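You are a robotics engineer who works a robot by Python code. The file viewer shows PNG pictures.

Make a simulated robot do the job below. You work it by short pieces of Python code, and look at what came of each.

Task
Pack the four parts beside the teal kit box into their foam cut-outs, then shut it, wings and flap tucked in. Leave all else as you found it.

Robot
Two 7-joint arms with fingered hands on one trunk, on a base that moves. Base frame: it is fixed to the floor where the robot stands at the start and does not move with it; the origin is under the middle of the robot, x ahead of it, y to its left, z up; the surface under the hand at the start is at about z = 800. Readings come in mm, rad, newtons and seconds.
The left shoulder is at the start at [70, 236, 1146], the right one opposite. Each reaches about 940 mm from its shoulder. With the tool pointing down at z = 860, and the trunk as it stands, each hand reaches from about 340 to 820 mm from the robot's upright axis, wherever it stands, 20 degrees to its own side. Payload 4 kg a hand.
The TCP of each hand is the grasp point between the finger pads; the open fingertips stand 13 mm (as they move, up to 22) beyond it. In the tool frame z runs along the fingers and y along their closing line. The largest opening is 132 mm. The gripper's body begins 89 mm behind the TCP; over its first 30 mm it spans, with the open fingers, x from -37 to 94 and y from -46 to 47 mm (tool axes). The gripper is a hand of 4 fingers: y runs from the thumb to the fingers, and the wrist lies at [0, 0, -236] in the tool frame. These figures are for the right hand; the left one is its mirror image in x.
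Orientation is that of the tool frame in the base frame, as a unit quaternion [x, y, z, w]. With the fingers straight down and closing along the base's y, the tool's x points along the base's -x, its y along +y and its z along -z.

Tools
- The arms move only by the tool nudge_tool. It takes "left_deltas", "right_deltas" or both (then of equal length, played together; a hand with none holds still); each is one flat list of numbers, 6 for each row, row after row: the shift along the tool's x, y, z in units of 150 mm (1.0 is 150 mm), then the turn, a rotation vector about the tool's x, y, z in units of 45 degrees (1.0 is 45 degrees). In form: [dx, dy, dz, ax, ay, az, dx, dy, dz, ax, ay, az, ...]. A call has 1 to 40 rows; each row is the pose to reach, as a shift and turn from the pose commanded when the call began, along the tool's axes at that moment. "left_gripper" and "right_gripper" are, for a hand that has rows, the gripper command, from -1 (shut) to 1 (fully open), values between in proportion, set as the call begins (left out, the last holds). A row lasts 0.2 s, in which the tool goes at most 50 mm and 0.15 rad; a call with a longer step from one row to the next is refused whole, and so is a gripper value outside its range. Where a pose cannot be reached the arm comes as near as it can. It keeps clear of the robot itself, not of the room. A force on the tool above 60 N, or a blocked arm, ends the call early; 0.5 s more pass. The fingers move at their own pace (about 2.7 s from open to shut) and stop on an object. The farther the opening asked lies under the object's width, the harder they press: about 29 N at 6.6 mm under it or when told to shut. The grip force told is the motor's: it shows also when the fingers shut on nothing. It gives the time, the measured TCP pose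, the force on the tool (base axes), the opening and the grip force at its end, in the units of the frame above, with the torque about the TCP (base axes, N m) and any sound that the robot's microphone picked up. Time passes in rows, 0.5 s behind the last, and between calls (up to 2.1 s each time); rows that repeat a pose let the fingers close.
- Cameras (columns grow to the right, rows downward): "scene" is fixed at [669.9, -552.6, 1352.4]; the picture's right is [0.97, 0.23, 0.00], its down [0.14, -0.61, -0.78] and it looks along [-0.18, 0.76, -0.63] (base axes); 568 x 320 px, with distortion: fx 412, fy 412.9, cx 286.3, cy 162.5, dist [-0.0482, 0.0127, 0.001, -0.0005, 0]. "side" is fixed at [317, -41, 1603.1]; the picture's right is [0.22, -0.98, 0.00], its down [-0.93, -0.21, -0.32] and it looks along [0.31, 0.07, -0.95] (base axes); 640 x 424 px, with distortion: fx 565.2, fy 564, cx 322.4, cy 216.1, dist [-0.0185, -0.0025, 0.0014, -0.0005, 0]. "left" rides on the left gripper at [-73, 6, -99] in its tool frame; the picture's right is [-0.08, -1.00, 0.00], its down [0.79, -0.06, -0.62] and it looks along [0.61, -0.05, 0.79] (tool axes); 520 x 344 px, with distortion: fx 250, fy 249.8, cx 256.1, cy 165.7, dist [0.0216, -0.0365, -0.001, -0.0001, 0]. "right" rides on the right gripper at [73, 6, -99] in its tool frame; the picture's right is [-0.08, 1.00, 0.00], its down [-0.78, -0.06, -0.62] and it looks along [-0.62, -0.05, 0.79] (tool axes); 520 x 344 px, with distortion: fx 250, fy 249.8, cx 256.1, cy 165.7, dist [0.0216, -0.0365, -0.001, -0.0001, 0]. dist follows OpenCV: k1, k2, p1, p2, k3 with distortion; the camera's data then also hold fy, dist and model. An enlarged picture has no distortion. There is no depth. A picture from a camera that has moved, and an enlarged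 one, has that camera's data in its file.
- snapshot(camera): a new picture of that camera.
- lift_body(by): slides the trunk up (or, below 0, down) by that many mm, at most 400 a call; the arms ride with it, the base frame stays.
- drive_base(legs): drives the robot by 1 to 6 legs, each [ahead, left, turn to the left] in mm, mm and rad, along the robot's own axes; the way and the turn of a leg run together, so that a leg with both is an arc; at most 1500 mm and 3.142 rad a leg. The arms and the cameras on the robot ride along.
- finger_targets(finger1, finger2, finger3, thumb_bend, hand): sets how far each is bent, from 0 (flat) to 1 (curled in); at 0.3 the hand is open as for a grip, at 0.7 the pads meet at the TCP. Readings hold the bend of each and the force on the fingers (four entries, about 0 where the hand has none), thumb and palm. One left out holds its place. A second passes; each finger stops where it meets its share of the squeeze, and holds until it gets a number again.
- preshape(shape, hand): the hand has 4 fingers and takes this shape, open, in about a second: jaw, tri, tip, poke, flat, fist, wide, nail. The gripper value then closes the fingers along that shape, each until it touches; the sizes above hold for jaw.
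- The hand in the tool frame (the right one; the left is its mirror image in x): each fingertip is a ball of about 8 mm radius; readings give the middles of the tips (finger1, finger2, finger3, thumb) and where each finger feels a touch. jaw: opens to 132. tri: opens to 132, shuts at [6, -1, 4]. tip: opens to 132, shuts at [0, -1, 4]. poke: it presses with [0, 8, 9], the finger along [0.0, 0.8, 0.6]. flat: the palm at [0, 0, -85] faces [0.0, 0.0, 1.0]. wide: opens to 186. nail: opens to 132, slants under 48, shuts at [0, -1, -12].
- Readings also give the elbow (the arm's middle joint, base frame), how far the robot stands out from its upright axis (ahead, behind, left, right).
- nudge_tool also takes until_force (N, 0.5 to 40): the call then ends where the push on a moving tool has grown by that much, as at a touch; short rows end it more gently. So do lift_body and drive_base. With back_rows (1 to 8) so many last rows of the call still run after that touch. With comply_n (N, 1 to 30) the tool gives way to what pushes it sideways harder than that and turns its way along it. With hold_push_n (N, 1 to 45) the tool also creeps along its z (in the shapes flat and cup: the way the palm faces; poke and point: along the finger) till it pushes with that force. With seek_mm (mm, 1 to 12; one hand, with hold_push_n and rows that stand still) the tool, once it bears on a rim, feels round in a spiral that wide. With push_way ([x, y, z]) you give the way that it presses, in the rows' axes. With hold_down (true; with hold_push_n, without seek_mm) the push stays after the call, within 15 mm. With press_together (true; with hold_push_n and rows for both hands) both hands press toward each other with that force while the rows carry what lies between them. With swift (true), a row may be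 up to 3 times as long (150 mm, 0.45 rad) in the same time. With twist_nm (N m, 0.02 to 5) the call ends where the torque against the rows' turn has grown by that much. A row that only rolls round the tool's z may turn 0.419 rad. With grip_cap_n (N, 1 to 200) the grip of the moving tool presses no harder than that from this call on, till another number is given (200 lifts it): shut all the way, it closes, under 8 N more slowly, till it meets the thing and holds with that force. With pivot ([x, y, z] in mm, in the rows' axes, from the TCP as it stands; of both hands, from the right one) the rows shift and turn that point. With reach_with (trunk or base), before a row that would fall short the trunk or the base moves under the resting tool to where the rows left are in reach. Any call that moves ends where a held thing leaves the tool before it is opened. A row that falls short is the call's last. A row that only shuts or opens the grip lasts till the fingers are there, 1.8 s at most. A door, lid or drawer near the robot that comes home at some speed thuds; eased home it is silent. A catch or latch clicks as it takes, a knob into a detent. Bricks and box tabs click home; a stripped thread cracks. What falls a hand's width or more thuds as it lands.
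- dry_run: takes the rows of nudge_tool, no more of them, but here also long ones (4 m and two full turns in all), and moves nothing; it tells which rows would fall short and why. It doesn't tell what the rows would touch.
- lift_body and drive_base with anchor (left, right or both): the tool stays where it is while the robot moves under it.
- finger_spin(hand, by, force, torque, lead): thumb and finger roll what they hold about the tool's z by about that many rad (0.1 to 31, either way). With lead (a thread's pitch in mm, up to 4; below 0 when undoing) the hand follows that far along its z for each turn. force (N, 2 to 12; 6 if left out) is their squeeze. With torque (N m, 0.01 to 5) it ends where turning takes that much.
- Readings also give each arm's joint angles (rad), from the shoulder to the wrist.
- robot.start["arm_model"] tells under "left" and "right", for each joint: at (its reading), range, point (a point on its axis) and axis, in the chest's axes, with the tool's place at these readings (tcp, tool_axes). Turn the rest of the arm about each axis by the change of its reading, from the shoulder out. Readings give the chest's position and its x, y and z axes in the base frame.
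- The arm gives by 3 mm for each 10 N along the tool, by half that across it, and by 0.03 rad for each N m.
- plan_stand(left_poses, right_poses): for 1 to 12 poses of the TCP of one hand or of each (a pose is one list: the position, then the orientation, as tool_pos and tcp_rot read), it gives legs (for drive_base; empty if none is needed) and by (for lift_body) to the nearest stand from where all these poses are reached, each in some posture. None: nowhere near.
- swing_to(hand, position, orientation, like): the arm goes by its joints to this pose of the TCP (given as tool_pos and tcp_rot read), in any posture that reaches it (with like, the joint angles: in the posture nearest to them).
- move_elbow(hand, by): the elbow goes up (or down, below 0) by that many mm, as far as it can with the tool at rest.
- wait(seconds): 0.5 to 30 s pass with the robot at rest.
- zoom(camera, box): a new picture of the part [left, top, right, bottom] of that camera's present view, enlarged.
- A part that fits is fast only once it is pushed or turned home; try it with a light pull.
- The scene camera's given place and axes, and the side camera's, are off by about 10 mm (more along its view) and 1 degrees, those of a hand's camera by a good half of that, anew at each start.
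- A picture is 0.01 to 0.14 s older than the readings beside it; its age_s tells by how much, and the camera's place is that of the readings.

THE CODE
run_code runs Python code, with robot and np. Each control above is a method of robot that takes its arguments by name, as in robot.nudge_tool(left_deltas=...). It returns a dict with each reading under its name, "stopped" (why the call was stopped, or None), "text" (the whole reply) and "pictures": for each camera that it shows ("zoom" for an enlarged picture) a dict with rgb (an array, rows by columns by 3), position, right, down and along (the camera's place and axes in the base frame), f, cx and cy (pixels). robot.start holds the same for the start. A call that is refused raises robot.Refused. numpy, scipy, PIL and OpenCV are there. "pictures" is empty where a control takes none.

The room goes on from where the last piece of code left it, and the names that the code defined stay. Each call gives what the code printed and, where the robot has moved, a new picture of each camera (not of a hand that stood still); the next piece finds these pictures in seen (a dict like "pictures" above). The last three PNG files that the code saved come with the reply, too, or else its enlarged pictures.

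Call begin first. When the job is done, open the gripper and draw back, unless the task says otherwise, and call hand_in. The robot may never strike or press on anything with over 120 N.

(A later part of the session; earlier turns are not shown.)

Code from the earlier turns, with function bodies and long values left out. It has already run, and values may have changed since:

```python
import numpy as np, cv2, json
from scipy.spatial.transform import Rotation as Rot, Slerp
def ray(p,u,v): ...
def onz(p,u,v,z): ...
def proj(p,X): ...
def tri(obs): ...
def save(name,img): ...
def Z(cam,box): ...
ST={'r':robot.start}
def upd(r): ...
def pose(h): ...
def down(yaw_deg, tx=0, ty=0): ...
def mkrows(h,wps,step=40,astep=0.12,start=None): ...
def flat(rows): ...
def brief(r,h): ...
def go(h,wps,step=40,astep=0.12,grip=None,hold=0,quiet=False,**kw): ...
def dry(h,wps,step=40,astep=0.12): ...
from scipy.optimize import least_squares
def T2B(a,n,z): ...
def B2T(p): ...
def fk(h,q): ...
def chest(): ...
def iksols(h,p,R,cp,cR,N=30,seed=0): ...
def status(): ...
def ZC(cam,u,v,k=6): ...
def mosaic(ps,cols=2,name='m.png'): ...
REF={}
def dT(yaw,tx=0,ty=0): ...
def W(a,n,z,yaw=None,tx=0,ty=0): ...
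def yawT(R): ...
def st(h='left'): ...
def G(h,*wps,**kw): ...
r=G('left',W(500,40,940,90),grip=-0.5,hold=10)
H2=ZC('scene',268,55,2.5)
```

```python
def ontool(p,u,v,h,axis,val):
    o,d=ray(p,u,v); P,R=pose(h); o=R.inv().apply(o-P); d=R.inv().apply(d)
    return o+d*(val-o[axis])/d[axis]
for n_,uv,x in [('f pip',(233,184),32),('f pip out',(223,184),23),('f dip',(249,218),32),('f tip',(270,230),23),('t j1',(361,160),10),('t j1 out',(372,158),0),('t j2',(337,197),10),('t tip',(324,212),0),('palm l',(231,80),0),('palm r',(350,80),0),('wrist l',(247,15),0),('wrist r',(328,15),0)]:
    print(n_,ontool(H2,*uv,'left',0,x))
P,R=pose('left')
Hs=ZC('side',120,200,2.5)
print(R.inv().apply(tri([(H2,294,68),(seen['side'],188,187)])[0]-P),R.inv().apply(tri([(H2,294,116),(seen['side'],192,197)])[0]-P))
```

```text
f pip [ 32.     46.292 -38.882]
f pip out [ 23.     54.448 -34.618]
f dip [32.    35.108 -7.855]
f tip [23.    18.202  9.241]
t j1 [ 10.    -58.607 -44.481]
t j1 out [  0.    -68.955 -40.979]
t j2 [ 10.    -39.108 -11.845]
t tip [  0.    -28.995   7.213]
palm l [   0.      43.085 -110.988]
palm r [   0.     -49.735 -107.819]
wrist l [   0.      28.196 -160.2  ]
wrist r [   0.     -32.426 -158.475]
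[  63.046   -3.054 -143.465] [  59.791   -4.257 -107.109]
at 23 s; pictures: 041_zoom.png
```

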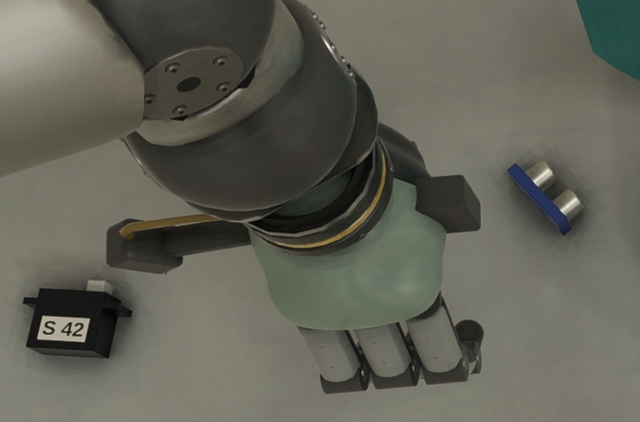

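```python
POLYpx={
'servo':('h_servo',(640,422),[(856,449),(1026,433),(1036,531),(1070,528),(1072,552),(1039,555),(1042,577),(941,587),(944,617),(892,623),(889,593),(868,594),(866,572),(834,574),(832,550),(864,547)]),
'sens':('h_servo',(640,422),[(926,680),(994,709),(971,759),(999,770),(1023,721),(1093,751),(1070,803),(1081,807),(1066,841),(873,759),(889,724),(902,728)]),
'fork':('h_fork',(0,844),[(153,1003),(271,993),(269,964),(445,948),(452,993),(301,1007),(311,1088),(465,1074),(472,1120),(293,1137),(289,1108),(167,1118)]),
'bat':('h_bat',(640,844),[(861,960),(1120,1022),(1091,1162),(827,1098),(830,1086),(801,1079),(813,1032),(840,1038)])}
HOLE={}
for k,(pic,off,pp) in POLYpx.items():
    HOLE[k]=np.array([onz(REF[pic],u-off[0],v-off[1],826) for u,v in pp]); print(k); print(B2T(HOLE[k])[:,:2].round(1).tolist())
def tag(p,h):
    P,R=pose(h); p['hand']=h; p['P']=P; p['R']=R; return p
def look(h,X,k=2.5):
    # zoom of hand camera centred on world point X
    P,R=pose(h); s=-1 if h=='left' else 1
    base={'position':P+R.apply([73*s,6,-99]),'right':R.apply([-0.078,-0.997,0] if h=='left' else [-0.078,0.997,0]),
          'down':R.apply([0.785,-0.0615,-0.6165] if h=='left' else [-0.785,-0.0615,-0.6165]),'along':R.apply([0.6145,-0.048,0.7873] if h=='left' else [-0.6145,-0.048,0.7873]),
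          'f':250,'cx':256.1,'cy':165.7}
    u,v=proj(base,X)[0]
    return tag(ZC(h,u,v,k),h)
VIEWS=[]
C=np.vstack(list(HOLE.values())).mean(0)
r=G('left',W(515,-20,960,90),grip=1)
for wp in [W(520,-190,950,90),W(520,-200,950,135),W(520,-215,950,180)]:
    r=G('left',wp,hold=2); VIEWS.append(look('left',C,2.2))
print(mosaic(VIEWS,name='m1.png'))
```

```text
servo
[[607.8, -145.5], [608.1, -187.6], [582.2, -187.4], [582.2, -195.7], [575.9, -195.5], [575.9, -187.5], [570.1, -187.6], [569.9, -162.9], [562.1, -162.9], [561.8, -150.2], [569.5, -150.2], [569.8, -145.1], [575.5, -145.1], [575.7, -137.3], [582.0, -137.4], [582.0, -145.2]]
sens
[[546.5, -157.1], [537.7, -172.6], [525.7, -165.9], [522.4, -172.3], [534.0, -179.3], [525.0, -195.1], [512.6, -188.3], [511.4, -190.8], [503.4, -186.3], [528.0, -142.6], [536.3, -147.2], [535.0, -150.2]]
fork
[[604.3, -237.0], [604.2, -266.4], [612.0, -266.9], [612.1, -311.1], [600.0, -311.0], [599.8, -273.3], [578.3, -272.8], [578.4, -311.0], [566.2, -310.9], [566.0, -266.7], [573.6, -266.8], [573.8, -236.7]]
bat
[[555.4, -252.1], [533.7, -312.3], [499.6, -300.0], [521.4, -239.5], [524.3, -240.6], [526.7, -233.9], [538.2, -238.2], [536.1, -244.5]]
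left tcpT [516.91  -19.383 957.7  ] yaw 90.2 zT [-0.003 -0.002 -1.   ] elbowT [ 376.536  196.775 1396.   ] q [1.782, 0.569, -2.115, 1.784, -1.114, 0.086, -0.377] F [0.63  0.321 0.6  ] w 81.9 g 0.0 stop None
left tcpT [ 518.736 -189.156  951.2  ] yaw 90.1 zT [ 0.002  0.004 -1.   ] elbowT [ 417.742   55.002 1376.   ] q [1.703, 0.15, -2.018, 1.557, -1.145, 0.131, -0.157] F [-0.1    0.663 -0.4  ] w 132.2 g 0.1 stop None
left tcpT [ 520.496 -200.243  949.5  ] yaw 135.0 zT [ 0.  0. -1.] elbowT [ 418.285   50.2   1353.8  ] q [1.634, 0.138, -1.925, 1.503, -1.229, 0.082, 0.586] F [ 1.144 -0.687  0.4  ] w 132.2 g 0.1 stop None
left tcpT [ 521.087 -215.576  950.4  ] yaw 179.8 zT [-0.004 -0.001 -1.   ] elbowT [ 416.122   35.131 1357.5  ] q [1.649, 0.094, -1.941, 1.477, -1.215, 0.112, 1.386] F [ 0.059  0.506 -0.1  ] w 132.2 g 0.1 stop None
(520, 347)
at 32 s; pictures: scene, left, side, m1.png
```

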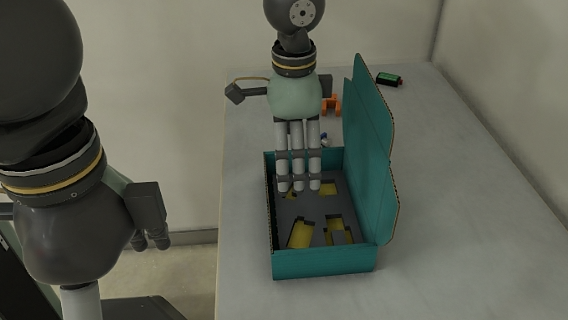

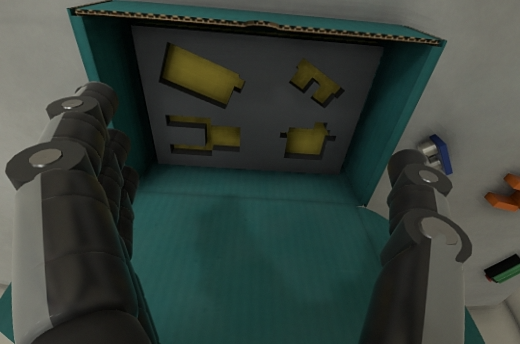

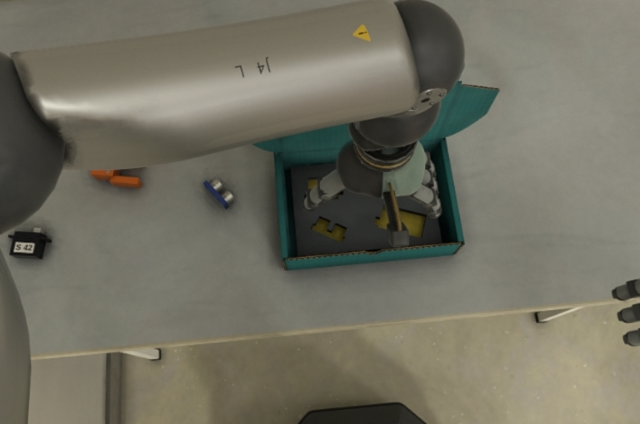

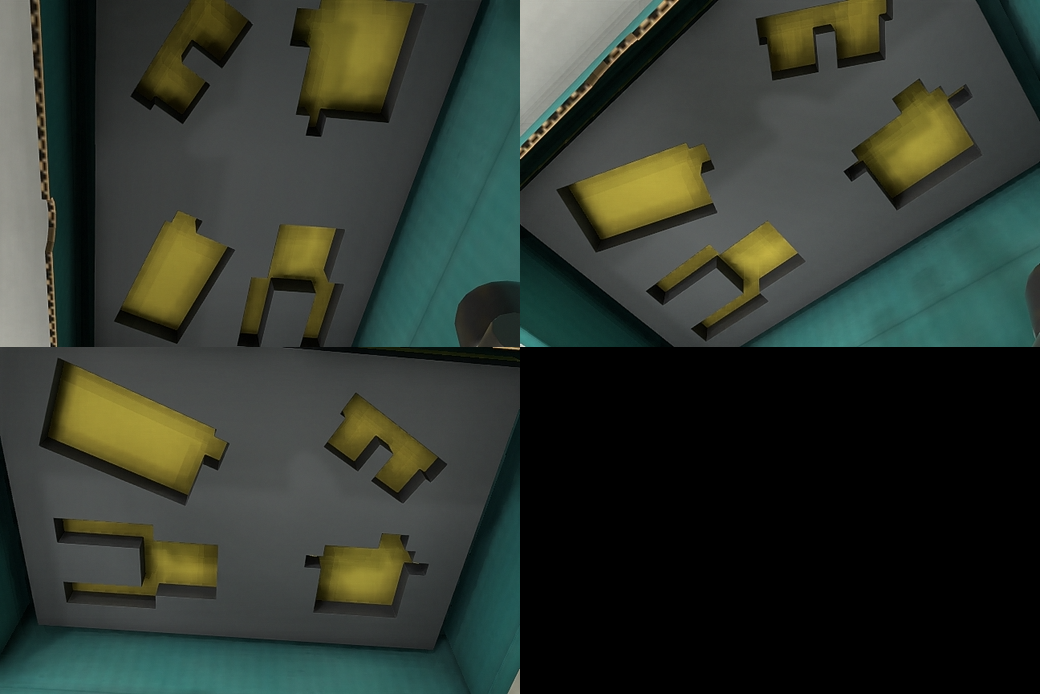

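```python
for wp in [W(510,-235,960,225),W(520,-270,960,268),W(470,-225,1010,180,0,0),W(500,-225,950,180,0,-18)]:
    r=G('left',wp,hold=2); VIEWS.append(look('left',C,2.2))
print(mosaic(VIEWS[3:],name='m1.png'))
```

```text
left tcpT [ 508.083 -235.534  961.5  ] yaw 224.8 zT [ 0.003  0.005 -1.   ] elbowT [ 419.055   19.562 1367.6  ] q [1.674, 0.049, -1.943, 1.491, -1.215, 0.126, 2.231] F [ 0.252  0.128 -0.7  ] w 132.2 g 0.1 stop None
left tcpT [ 520.361 -269.911  958.9  ] yaw 268.3 zT [-0.002 -0.004 -1.   ] elbowT [ 417.804  -11.47  1341.8  ] q [1.592, -0.037, -1.841, 1.312, -1.309, 0.087, 2.899] F [-0.599 -0.226 -0.4  ] w 132.2 g 0.1 stop None
left tcpT [ 470.821 -225.951 1011.4  ] yaw 179.9 zT [ 0.002  0.002 -1.   ] elbowT [ 405.604   37.707 1432.8  ] q [1.864, 0.089, -1.998, 1.735, -1.129, 0.22, 1.632] F [-0.918  0.088 -1.2  ] w 132.2 g 0.1 stop None
left tcpT [ 498.705 -224.917  946.8  ] yaw 179.9 zT [-0.312 -0.004 -0.95 ] elbowT [ 415.52   -14.618 1368.1  ] q [1.688, -0.066, -2.147, 1.196, -1.152, 0.618, 1.265] F [ 0.697 -0.121 -0.6  ] w 132.2 g 0.1 stop None
(520, 347)
at 40 s; pictures: scene, left, side, m1.png
```

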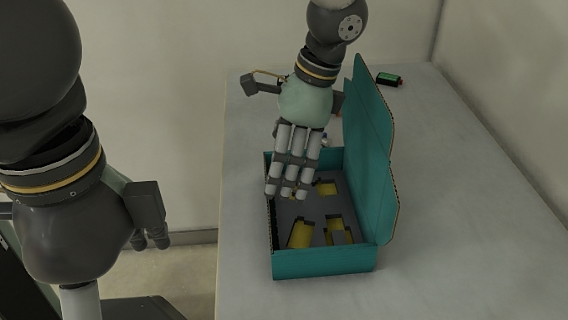

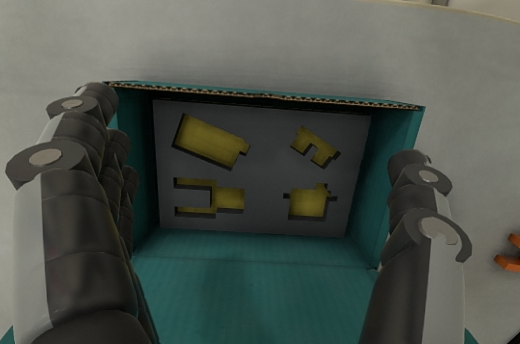

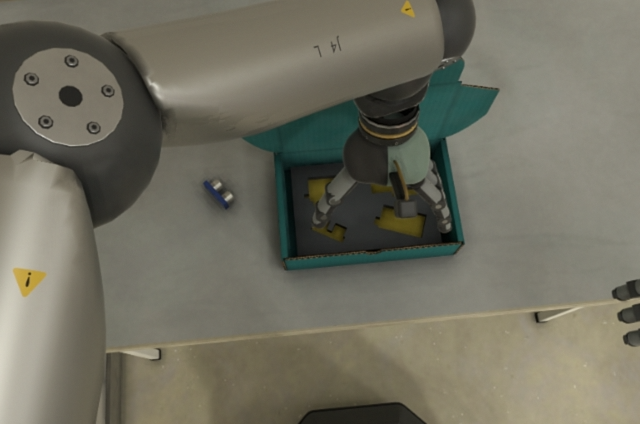

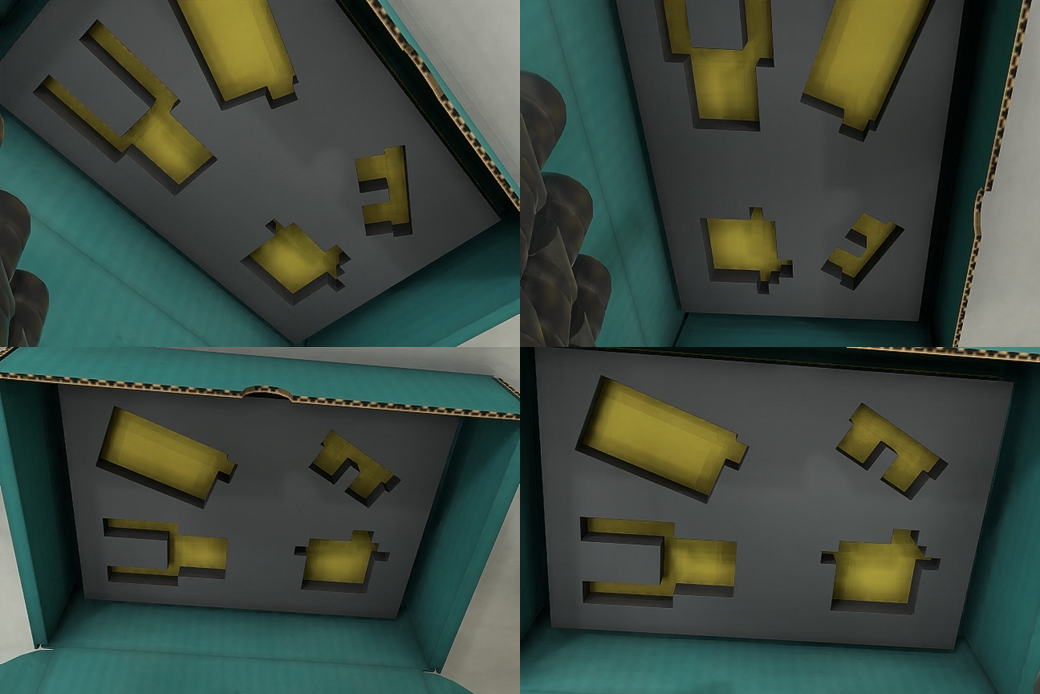

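```python
from scipy.ndimage import map_coordinates, gaussian_filter
def samp(img,pts):
    return np.stack([map_coordinates(img[...,c],[pts[...,1],pts[...,0]],order=1,mode='nearest') for c in range(3)],-1)
def edge_samples(poly,spacing=2.0,margin=1.5):
    P=[];D=[]
    for i in range(len(poly)):
        a,b=poly[i],poly[(i+1)%len(poly)]; L=np.linalg.norm(b-a)
        if L<2*margin+1: continue
        for s in np.linspace(margin,L-margin,max(2,int(L/spacing))): P.append(a+(b-a)*s/L); D.append((b-a)/L)
    return np.array(P),np.array(D)
def sarea(p): return 0.5*np.sum(p[:,0]*np.roll(p[:,1],-1)-p[:,1]*np.roll(p[:,0],-1))
EP=[];EO=[]
for k,poly in HOLE.items():
    P_,D_=edge_samples(poly); sg=np.sign(sarea(poly)); EP.append(P_); EO.append(sg*np.stack([D_[:,1],-D_[:,0],0*D_[:,0]],1))
EP=np.vstack(EP);EO=np.vstack(EO)
def Happly(H,xy): q=np.c_[xy[:,:2],np.ones(len(xy))]@H.T; return q[:,:2]/q[:,2:]
def fit_view(p,EP,EO,rng=40):
    img=p['rgb'].astype(float); img=gaussian_filter(img,(0.6,0.6,0)); Hh,Ww=img.shape[:2]
    uv=proj(p,EP); c0=EP.mean(0); XY=(EP-c0)[:,:2]
    H,_=cv2.findHomography(XY,uv,0)
    # coarse
    o=Happly(H,XY+EO[:,:2]*1.2); i_=Happly(H,XY-EO[:,:2]*1.2); best=(-1,0,0)
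    for dx in range(-rng,rng+1,2):
        for dy in range(-rng,rng+1,2):
            oo=np.clip((o+[dx,dy]).round().astype(int),0,[Ww-1,Hh-1]); ii=np.clip((i_+[dx,dy]).round().astype(int),0,[Ww-1,Hh-1])
            co=img[oo[:,1],oo[:,0]]; ci=img[ii[:,1],ii[:,0]]
            gray=(co.max(1)-co.min(1)<10)&(co.mean(1)>42)
            s=np.sum(gray*np.minimum(np.linalg.norm(co-ci,axis=1),25))
            if s>best[0]: best=(s,dx,dy)
    H=np.array([[1,0,best[1]],[0,1,best[2]],[0,0,1.]])@H
    for R_ in (5,4,3,2.5,2.5):
        uv=Happly(H,XY); D=np.stack([-EO[:,1],EO[:,0]],1); t=Happly(H,XY+D*.1)-uv; t/=np.linalg.norm(t,axis=1)[:,None]
        n=np.stack([t[:,1],-t[:,0]],1); n*=np.sign(np.sum(n*(Happly(H,XY+EO[:,:2]*.1)-uv),1))[:,None]
        ss=np.arange(R_+2,-R_-2.01,-0.25); prof=samp(img,uv[:,None]+n[:,None]*ss[None,:,None])
        ref=prof[:,:5].mean(1); dv=np.linalg.norm(prof-ref[:,None],axis=2); g=np.gradient(dv,axis=1)
        ok=np.zeros(len(uv),bool); off=np.zeros(len(uv))
        for j in range(len(uv)):
            if not(6<uv[j,0]<Ww-6 and 6<uv[j,1]<Hh-6) or np.ptp(ref[j])>12: continue
            for m in range(6,len(ss)-4):
                if g[j,m]>1.3 and g[j,m]>=g[j,m-1] and g[j,m]>g[j,m+1]:
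                    w=np.clip(g[j,m-3:m+4],0,None); off[j]=np.sum(w*ss[m-3:m+4])/w.sum(); ok[j]=True; break
        tgt=uv+n*off[:,None]
        def f(h): return np.sum((Happly((H@(np.eye(3)+np.r_[h,0].reshape(3,3)*np.array([[.01,.01,1],[.01,.01,1],[1e-4,1e-4,0]]))),XY[ok])-tgt[ok])*n[ok],1)
        s=least_squares(f,np.zeros(8),loss='soft_l1',f_scale=0.5)
        H=H@(np.eye(3)+np.r_[s.x,0].reshape(3,3)*np.array([[.01,.01,1],[.01,.01,1],[1e-4,1e-4,0]]))
    p['edge']=(ok,tgt,n); p['H']=H; p['c0']=c0
    return best,ok.sum(),np.median(np.abs(s.fun))
ims=[]
for p in VIEWS:
    print(fit_view(p,EP,EO)); im=p['rgb'].copy()
    for poly in HOLE.values(): cv2.polylines(im,[(Happly(p['H'],poly-p['c0'])*16).astype(np.int32)],True,(255,0,0),1,cv2.LINE_AA,4)
    ims.append(im)
mosaic(ims[:6],name='m1.png')
```

```text
((np.float64(8232.266401201097), 2, -12), np.int64(369), np.float64(0.2682898251503401))
((np.float64(8928.646062105538), 14, -8), np.int64(413), np.float64(0.2710987499810183))
((np.float64(9362.98451206624), 22, 0), np.int64(429), np.float64(0.29632823225393956))
((np.float64(7297.9085671294215), 18, 8), np.int64(386), np.float64(0.2659743638511629))
((np.float64(5284.204096467937), 14, 16), np.int64(344), np.float64(0.2369085474537555))
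((np.float64(9018.898951803389), 20, 0), np.int64(429), np.float64(0.22600795872169954))
((np.float64(9724.375547219744), 18, -2), np.int64(429), np.float64(0.3229787164120803))
at 40 s; pictures: m1.png
```

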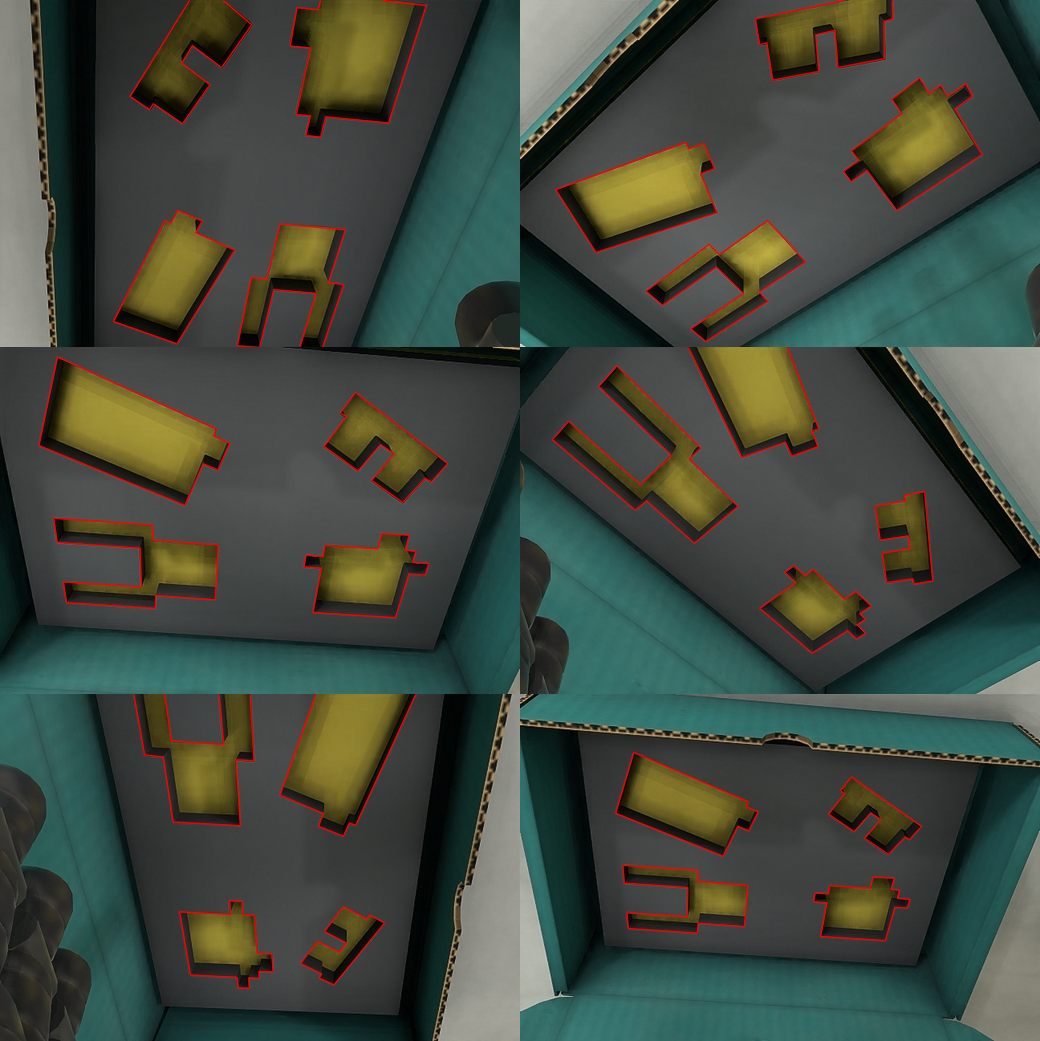

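```python
def camR(p):
    M=np.array([p['right'],p['down'],p['along']]).T; U,_,V=np.linalg.svd(M); return U@V
def corr(p,x,e=None):
    q=dict(p); M=camR(p); o=np.array(p['position'],float)
    o=o+M@x[:3]; M2=M@Rot.from_rotvec(x[3:6]).as_matrix()
    if e is not None:
        Re=Rot.from_rotvec(e[3:]).as_matrix(); o=p['P']+Re@(o-p['P'])+e[:3]; M2=Re@M2
    q['position']=o; q['right'],q['down'],q['along']=M2.T
    if len(x)>6:
        q['f']=p['f']*(1+x[6]); 
        if 'fy' in p: q['fy']=p['fy']*(1+x[6])
    return q
c0=EP.mean(0)
def model(x,P):
    d=(P-c0)[:,:2]; A=np.eye(2)+x[3:7].reshape(2,2); xy=d@A.T+x[:2]+c0[:2]
    return np.c_[xy,np.full(len(P),826+x[2])]
def res(x,pr=True):
    out=[]
    for i,p in enumerate(VIEWS):
        e=x[14+6*i:20+6*i]; q=corr(p,x[:7],e); ok,tgt,n=p['edge']; idx=np.where(ok)[0][::4]
        uv=Happly(p['H'],EP[idx]-c0)
        out.append(((proj(q,model(x[7:14],EP[idx]))-uv)/1.0).ravel()*0.5)
        out.append(e/np.array([.3,.3,.3,.0015,.0015,.0015]))
    out.append(x[:7]/np.array([6,6,6,.012,.012,.012,.005]))
    return np.concatenate(out)
s=least_squares(res,np.zeros(14+6*len(VIEWS)),x_scale='jac')
print(s.cost,s.x[:7]*[1,1,1,57.3,57.3,57.3,100],s.x[7:14]); print(s.x[14:].reshape(-1,6)*[1,1,1,1000,1000,1000])
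cov=np.linalg.inv(s.jac.T@s.jac); print(np.sqrt(np.diag(cov))[:14])
CAL={'left':s.x[:7].copy()}; XM=s.x[7:14].copy()
HOLE2={k:model(XM,v) for k,v in HOLE.items()}
for k,v in HOLE2.items(): print(k,B2T(v).round(1).tolist())
```

```text
14.954739388606571 [-1.039  0.428 -2.03   0.544 -0.347 -0.221 -0.178] [-3.572  5.702 -3.209  0.018  0.005 -0.004  0.014]
[[ 0.193  0.034  0.301 -0.451 -1.255  0.402]
 [-0.189  0.313 -0.037  0.999  0.402  0.172]
 [ 0.1   -0.398 -0.023 -1.39  -0.339 -0.378]
 [-0.268  0.25  -0.17   0.436  1.209  0.218]
 [-0.015  0.084 -0.066 -0.296 -0.055  0.647]
 [ 0.252 -0.525  0.117 -2.339 -1.551 -1.547]
 [-0.073  0.243 -0.122  0.886  0.667  0.161]]
[0.727 0.942 1.531 0.002 0.004 0.005 0.004 0.302 0.274 1.713 0.008 0.006 0.006 0.008]
servo [[607.4, -138.0, 822.8], [607.5, -180.6, 822.8], [581.1, -180.3, 822.8], [581.0, -188.8, 822.8], [574.6, -188.6, 822.8], [574.7, -180.4, 822.8], [568.8, -180.5, 822.8], [568.7, -155.4, 822.8], [560.8, -155.4, 822.8], [560.5, -142.5, 822.8], [568.4, -142.5, 822.8], [568.6, -137.4, 822.8], [574.4, -137.4, 822.8], [574.7, -129.5, 822.8], [581.0, -129.6, 822.8], [581.1, -137.5, 822.8]]
sens [[544.9, -149.4, 822.8], [535.8, -165.1, 822.8], [523.7, -158.3, 822.8], [520.2, -164.7, 822.8], [532.1, -171.8, 822.8], [522.8, -187.9, 822.8], [510.2, -180.9, 822.8], [509.0, -183.4, 822.8], [500.9, -178.9, 822.8], [526.0, -134.7, 822.8], [534.5, -139.3, 822.8], [533.2, -142.4, 822.8]]
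fork [[603.5, -230.7, 822.8], [603.2, -260.6, 822.8], [611.2, -261.1, 822.8], [611.1, -305.9, 822.8], [598.7, -305.8, 822.8], [598.7, -267.5, 822.8], [576.8, -267.0, 822.8], [576.7, -305.7, 822.8], [564.4, -305.5, 822.8], [564.3, -260.7, 822.8], [572.1, -260.8, 822.8], [572.4, -230.3, 822.8]]
bat [[553.6, -245.8, 822.8], [531.3, -306.8, 822.8], [496.5, -294.2, 822.8], [519.0, -232.9, 822.8], [521.9, -234.0, 822.8], [524.4, -227.2, 822.8], [536.1, -231.7, 822.8], [533.9, -238.0, 822.8]]
at 40 s; pictures: none, as the robot has not moved
```

```python
Lfull=tag(seen['left'],'left')
r=G('left',W(540,-207,930,180),grip=-0.95,hold=10)
r=G('left',W(545,-207,855,180),hold=2)
print(r['left_fingertips'])
r=G('left',W(545,-207,828,180),step=2,until_force=2.5)
def tips(h):
    P,R=pose(h); return B2T(P+R.apply(ST['r'][h+'_fingertips']))
print(tips('left'),r['left_finger forces'],r['text'][-500:])
```

```text
left tcpT [ 541.196 -206.758  932.   ] yaw 180.2 zT [ 0.002  0.002 -1.   ] elbowT [ 416.673   16.761 1379.9  ] q [1.728, 0.033, -2.154, 1.424, -1.018, 0.232, 1.417] F [ 0.668 -0.533 -0.4  ] w 68.0 g 0.2 stop None
left tcpT [ 545.084 -206.444  856.1  ] yaw 180.1 zT [ 0.002  0.002 -1.   ] elbowT [ 418.324   -0.809 1324.4  ] q [1.573, -0.017, -2.215, 1.265, -0.949, 0.178, 1.347] F [0.059 0.506 0.   ] w 21.9 g 0.2 stop None
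[[-23.1, 14.8, 5.7], [0.2, 14.6, 5.9], [22.8, 14.3, 6.5], [0.7, -27.8, 3.7]]
left tcpT [ 544.708 -206.953  837.8  ] yaw 180.1 zT [ 0.002  0.002 -1.   ] elbowT [ 415.246   -7.695 1319.7  ] q [1.55, -0.047, -2.264, 1.229, -0.901, 0.19, 1.356] F [-1.046  0.34   0.3  ] w 3.5 g 0.0 stop stopped in row 11 (left hand): the force on the tool changed by as much as was asked; the commanded pose now lies on the row's line, as far along as the tool got
    stopped in row 11 (left hand): the force on the tool changed by as much as was asked; the commanded pose now lies on the row's line, as far along as the tool got
[[ 521.829 -216.368  832.932]
 [ 544.728 -215.945  833.185]
 [ 567.829 -215.821  832.438]
 [ 544.904 -195.347  834.42 ]] [0.1, 0.0, 0.0, 0.1, 0.8, 0.1] 
left joints allow a turn about the tool's z of: [4.538, -2.094]
trunk travel left (down, up): [-820.0, 120.0]
robot x, y, heading: [63.8, -192.6, 0.304]
stands out: [591.0, 288.0, 301.0, 630.0]
chest position: [68.1, -193.2, 1345.8]
chest axes: [[0.952, 0.3062, -0.0033], [-0.3062, 0.952, 0.0015], [0.0036, -0.0005, 1.0]]
stops so far: 1
stopped in row 11 (left hand): the force on the tool changed by as much as was asked; the commanded pose now lies on the row's line, as far along as the tool got
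at 47 s; pictures: scene, left, side
```

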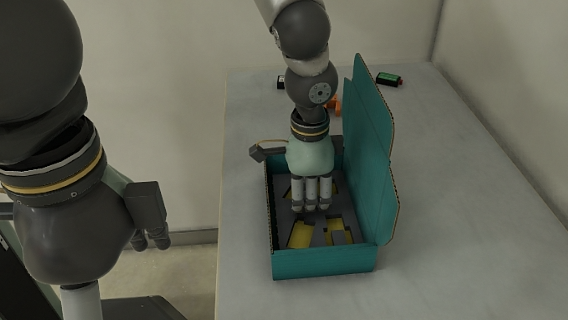

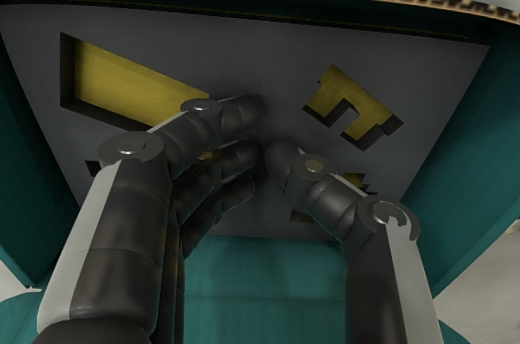

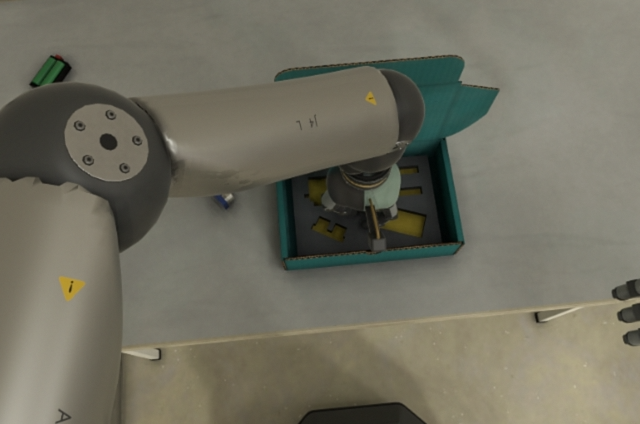

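```python
def rel(h,da=0,dn=0,dz=0,dyaw=0,n=1,hold=2,grip=None,quiet=False,**kw):
    # shift of the commanded pose, table axes; yaw about vertical through TCP
    P,R=pose(h); d=R.inv().apply(T2B(da,dn,dz))/150; rv=R.inv().apply([0,0,dyaw/45])
    rows=[list(d*(i+1)/n)+list(rv*(i+1)/n) for i in range(n)]; rows+=[rows[-1]]*hold
    a={h+'_deltas':flat(rows)}
    if grip is not None: a[h+'_gripper']=float(grip)
    r=upd(robot.nudge_tool(**a,**kw))
    if not quiet:
        P,R=pose(h); print(h,B2T(P).round(1),'yaw %.1f'%yawT(R),'F',B2T(np.array(r[h+'_force'])).round(1),'T',B2T(np.array(r[h+'_ft_torque'])).round(2),'ff',r[h+'_finger forces'],'w',r[h+'_width'],'g',r[h+'_grip_force'],r['stopped'] or '', *[l for l in r['text'].split('\n') if any(s in l for s in ('sound','heard','touch','leant','short'))])
    return r
for i in range(4):
    r=rel('left',dz=-0.8); print('   ',tips('left')[:,2])
    if r['left_force'][2]>5: break
print(r['text'])
Lc=tag(robot.snapshot(camera='left')['pictures']['left'],'left')
r=rel('left',dz=30,n=3)
```

```text
left [ 545.2 -206.4  838.1] yaw 180.2 F [ 0.3 -0.2  2.4] T [0.06 0.   0.02] ff [0.0, 0.0, 0.1, 0.1, 2.8, 0.0] w 3.3 g 0.0  left_touch: [-, -, -, [-0.6, -11.8, 15.0]]
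    [833.631 833.485 832.738 834.72 ]
left [ 545.7 -206.4  838.1] yaw 180.2 F [-1.1  0.5  6.1] T [0.11 0.03 0.  ] ff [0.0, 0.0, 0.0, 0.0, 5.5, 0.1] w 3.6 g 0.2  left_touch: [-, -, -, [-0.9, -10.8, 15.8]]
    [833.672 833.482 832.69  834.723]
clock: 48.9
left_tool_pos: [582.8, -27.7, 838.1]
left_tcp_rot: [0.987, 0.158, 0.0, -0.001]
left_force: [-1.2, 0.1, 6.1]
left_mean force: [-1.86, -0.12, 4.64]
left_ft_torque: [0.1, 0.06, 0.0]
left_width: 3.6
left_grip_force: 0.2
left_shape: jaw
left_bend: [0.69, 0.69, 0.69, 0.69]
left_finger forces: [0.0, 0.0, 0.0, 0.0, 5.5, 0.1]
left_fingertips: [[-22.4, 10.4, 4.4], [0.0, 9.0, 4.6], [23.1, 8.9, 5.4], [0.2, -11.6, 3.4]]
left_touch: [-, -, -, [-0.9, -10.8, 15.8]]
left_joint angles: [1.55, -0.037, -2.246, 1.232, -0.92, 0.185, 1.346]
left_elbow: [395.3, 120.5, 1315.5]
right_tool_pos: [483.9, -391.5, 1038.6]
right_tcp_rot: [-0.155, 0.988, 0.0, -0.001]
right_force: [0.0, -0.3, 0.9]
right_mean force: [0.19, 0.07, 0.51]
right_ft_torque: [0.0, 0.01, 0.02]
right_width: 131.7
right_grip_force: 0.0
right_shape: jaw
right_bend: [0.3, 0.3, 0.3, 0.3]
right_finger forces: [0.0, 0.1, 0.0, 0.1, 0.0, 0.1]
right_fingertips: [[23.3, 74.0, 5.5], [-0.1, 74.7, 5.2], [-22.9, 74.2, 4.5], [-0.1, -74.7, 3.8]]
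right_joint angles: [2.276, 1.206, -2.328, 2.468, -1.335, 0.077, 1.18]
right_elbow: [413.7, -659.0, 1416.1]
left joints allow a turn about the tool's z of: [4.538, -2.094]
trunk travel left (down, up): [-820.0, 120.0]
robot x, y, heading: [63.8, -192.6, 0.304]
stands out: [591.0, 288.0, 302.0, 630.0]
chest position: [65.3, -193.8, 1340.9]
chest axes: [[0.952, 0.3062, -0.0025], [-0.3062, 0.952, 0.0016], [0.0029, -0.0008, 1.0]]
stops so far: 1
left [ 546.1 -205.7  865.3] yaw 180.2 F [0.3 0.7 0.3] T [ 0.02 -0.04 -0.06] ff [0.0, 0.0, 0.0, 0.0, 0.0, 0.0] w 4.5 g 0.0
at 50 s; pictures: scene, left, side
```

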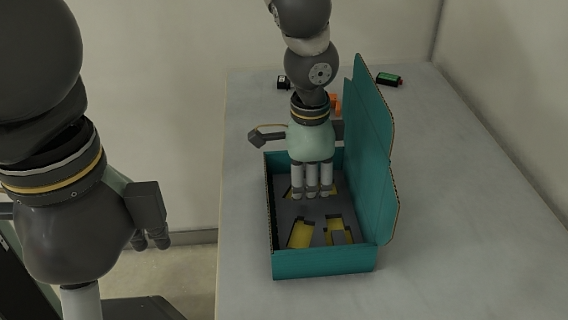

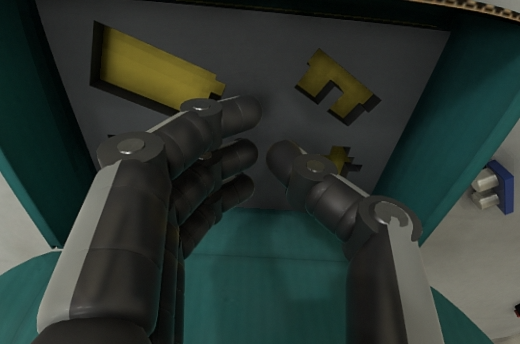

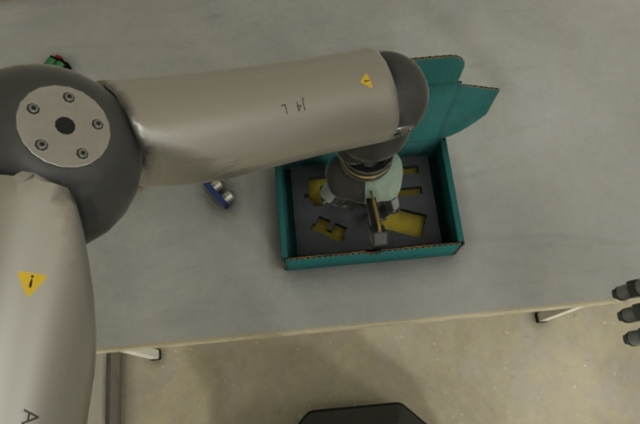

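```python
def cc(p): return corr(p,CAL[p['hand']]) if p.get('hand') in CAL else (corr(p,CAL[p['cam']]) if p.get('cam') in CAL else p)
def intool(p,u,v,axis,val):
    o,d=ray(cc(p),u,v); o=p['R'].inv().apply(o-p['P']); d=p['R'].inv().apply(d); return o+d*(val-o[axis])/d[axis]
for b,f1,f2,t1,t2 in [(0.3,(70,104),(42,157),(428,176),(440,230)),(0.6,(168,104),(94,148),(347,169),(417,219)),(0.69,(198,103),(124,146),(313,165),(389,209))]:
    print(b,intool(Lc,*f1,0,-32)[1:],intool(Lc,*f2,0,-33)[1:],intool(Lc,*t1,0,-10)[1:],intool(Lc,*t2,0,-11)[1:])
r=G('left',W(500,-215,930,180),grip=1)
r=G('left',W(470,-215,1000,180,0,-10),hold=6)
A=[look('left',T2B(a,n,865),4) for a,n in [(478,-100),(478,-335),(632,-100),(632,-335)]]
print(mosaic(A,name='m1.png'))
r=G('left',W(400,-60,1000,180),hold=2)
B=[ZC('side',*uv) for uv in [(287,262),(459,246),(278,155),(445,142)]]
print(mosaic(B,name='m2.png'))
```

```text
0.3 [ 70.346 -14.585] [ 58.021 -47.885] [-76.301 -15.185] [-62.863 -46.318]
0.6 [36.419 -8.519] [ 47.251 -42.34 ] [-40.07  -13.873] [-56.936 -41.851]
0.69 [25.364 -5.489] [ 39.813 -40.386] [-25.14  -12.551] [-48.482 -37.737]
left tcpT [ 499.123 -213.276  928.7  ] yaw 179.6 zT [-0.004  0.003 -1.   ] elbowT [ 416.418   25.361 1382.2  ] q [1.745, 0.063, -2.11, 1.585, -1.04, 0.168, 1.517] F [-0.478  0.471 -0.1  ] w 50.7 g 0.1 stop None
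left tcpT [ 469.001 -215.37  1002.6  ] yaw 180.0 zT [-0.17  -0.005 -0.985] elbowT [ 412.085   37.914 1411.4  ] q [1.834, 0.099, -2.002, 1.602, -1.164, 0.417, 1.501] F [-0.663 -0.1   -0.3  ] w 131.8 g 0.0 stop None
(520, 347)
left tcpT [401.12  -63.143 998.6  ] yaw 180.2 zT [-0.002  0.002 -1.   ] elbowT [ 365.535  192.043 1431.4  ] q [1.932, 0.559, -2.084, 2.232, -1.141, 0.054, 1.611] F [ 0.82   0.259 -0.5  ] w 131.8 g 0.1 stop None
(640, 422)
at 55 s; pictures: scene, left, side, m1.png, m2.png
```

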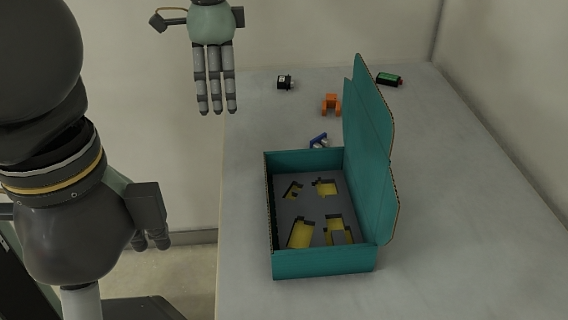

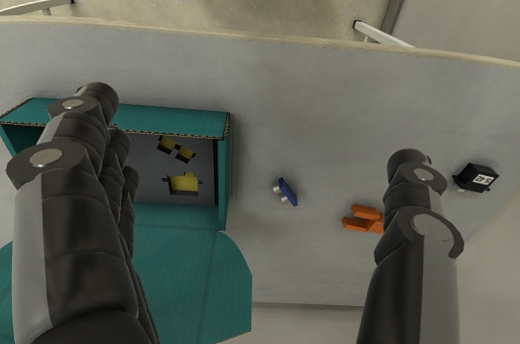

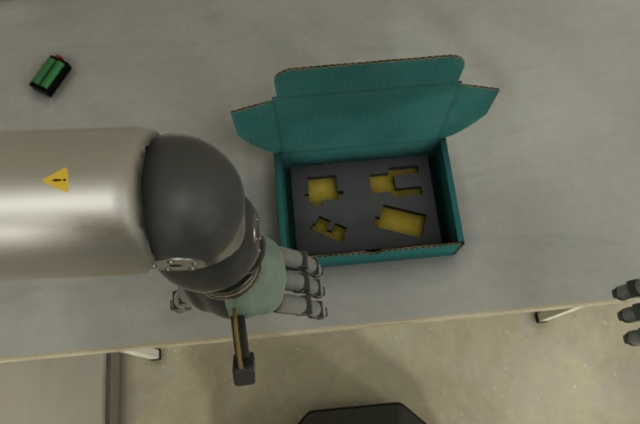

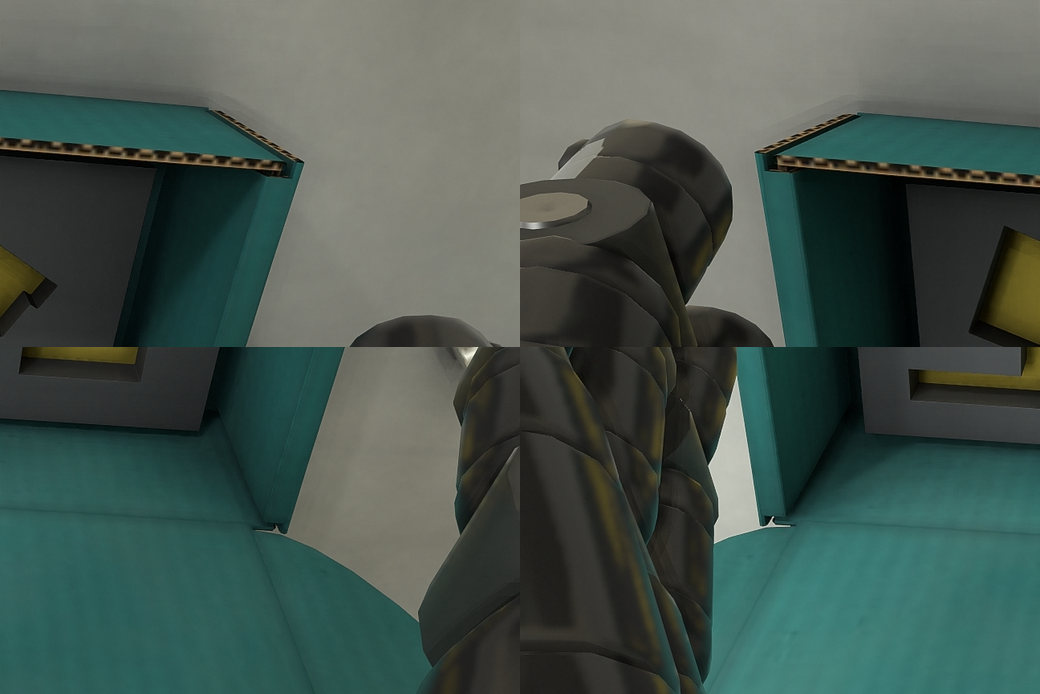

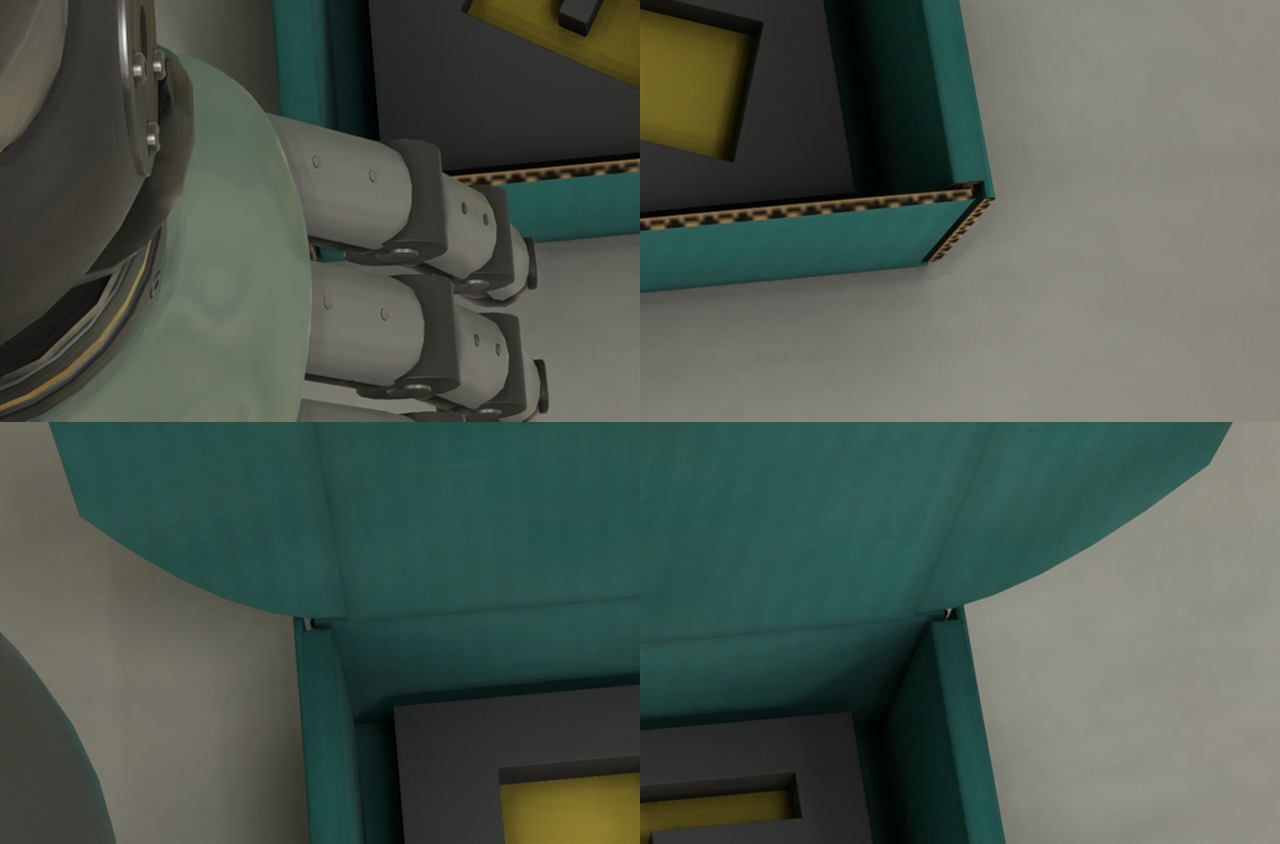

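```python
REF['bat_sd']=ZC('side',51,75)
PV={}
XS,XF,XV,XB=T2B(600,-2,812),T2B(654,152,812),T2B(545,275,812),T2B(838,272,812)
r=G('left',W(520,20,930,180),hold=2)
PV['sens1']=look('left',XS,5)
r=G('left',W(590,140,900,180),hold=2)
PV['fork1']=look('left',XF,3.5)
r=G('left',W(600,90,910,90),hold=2)
PV['sens2']=look('left',XS,5)
r=G('left',W(620,120,900,225),hold=2)
PV['fork2']=look('left',XF,3.5)
PV['servo1']=look('left',XV,6)
print(mosaic([PV[k] for k in ('sens1','sens2','fork1','fork2','servo1')]+[REF['bat_sd'][ 'rgb'][40:387,60:580]],name='m1.png'))
```

```text
left tcpT [521.622  22.302 930.5  ] yaw 180.1 zT [ 0.     0.002 -1.   ] elbowT [ 362.599  220.545 1379.8  ] q [1.778, 0.642, -2.18, 1.763, -1.065, 0.07, 1.093] F [-0.283 -0.224 -0.2  ] w 131.8 g 0.0 stop None
left tcpT [587.151 138.226 898.8  ] yaw 180.1 zT [ 0.     0.002 -1.   ] elbowT [ 352.046  235.96  1352.5  ] q [1.684, 0.707, -2.204, 1.381, -1.03, 0.183, 0.702] F [-0.373 -0.825  0.2  ] w 131.8 g 0.1 stop None
left tcpT [601.965  90.618 912.4  ] yaw 89.7 zT [-0.005 -0.006 -1.   ] elbowT [ 371.223  209.226 1354.8  ] q [1.712, 0.607, -2.201, 1.368, -1.047, 0.223, -0.789] F [-0.823  0.057  0.   ] w 131.8 g 0.1 stop None
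left tcpT [618.751 120.598 897.6  ] yaw 225.3 zT [ 0.002  0.    -1.   ] elbowT [ 362.214  221.301 1293.9  ] q [1.471, 0.66, -1.791, 1.159, -1.278, 0.037, 1.307] F [-1.072 -0.388 -0.3  ] w 131.8 g 0.0 stop None
(520, 347)
at 66 s; pictures: scene, left, side, m1.png
```

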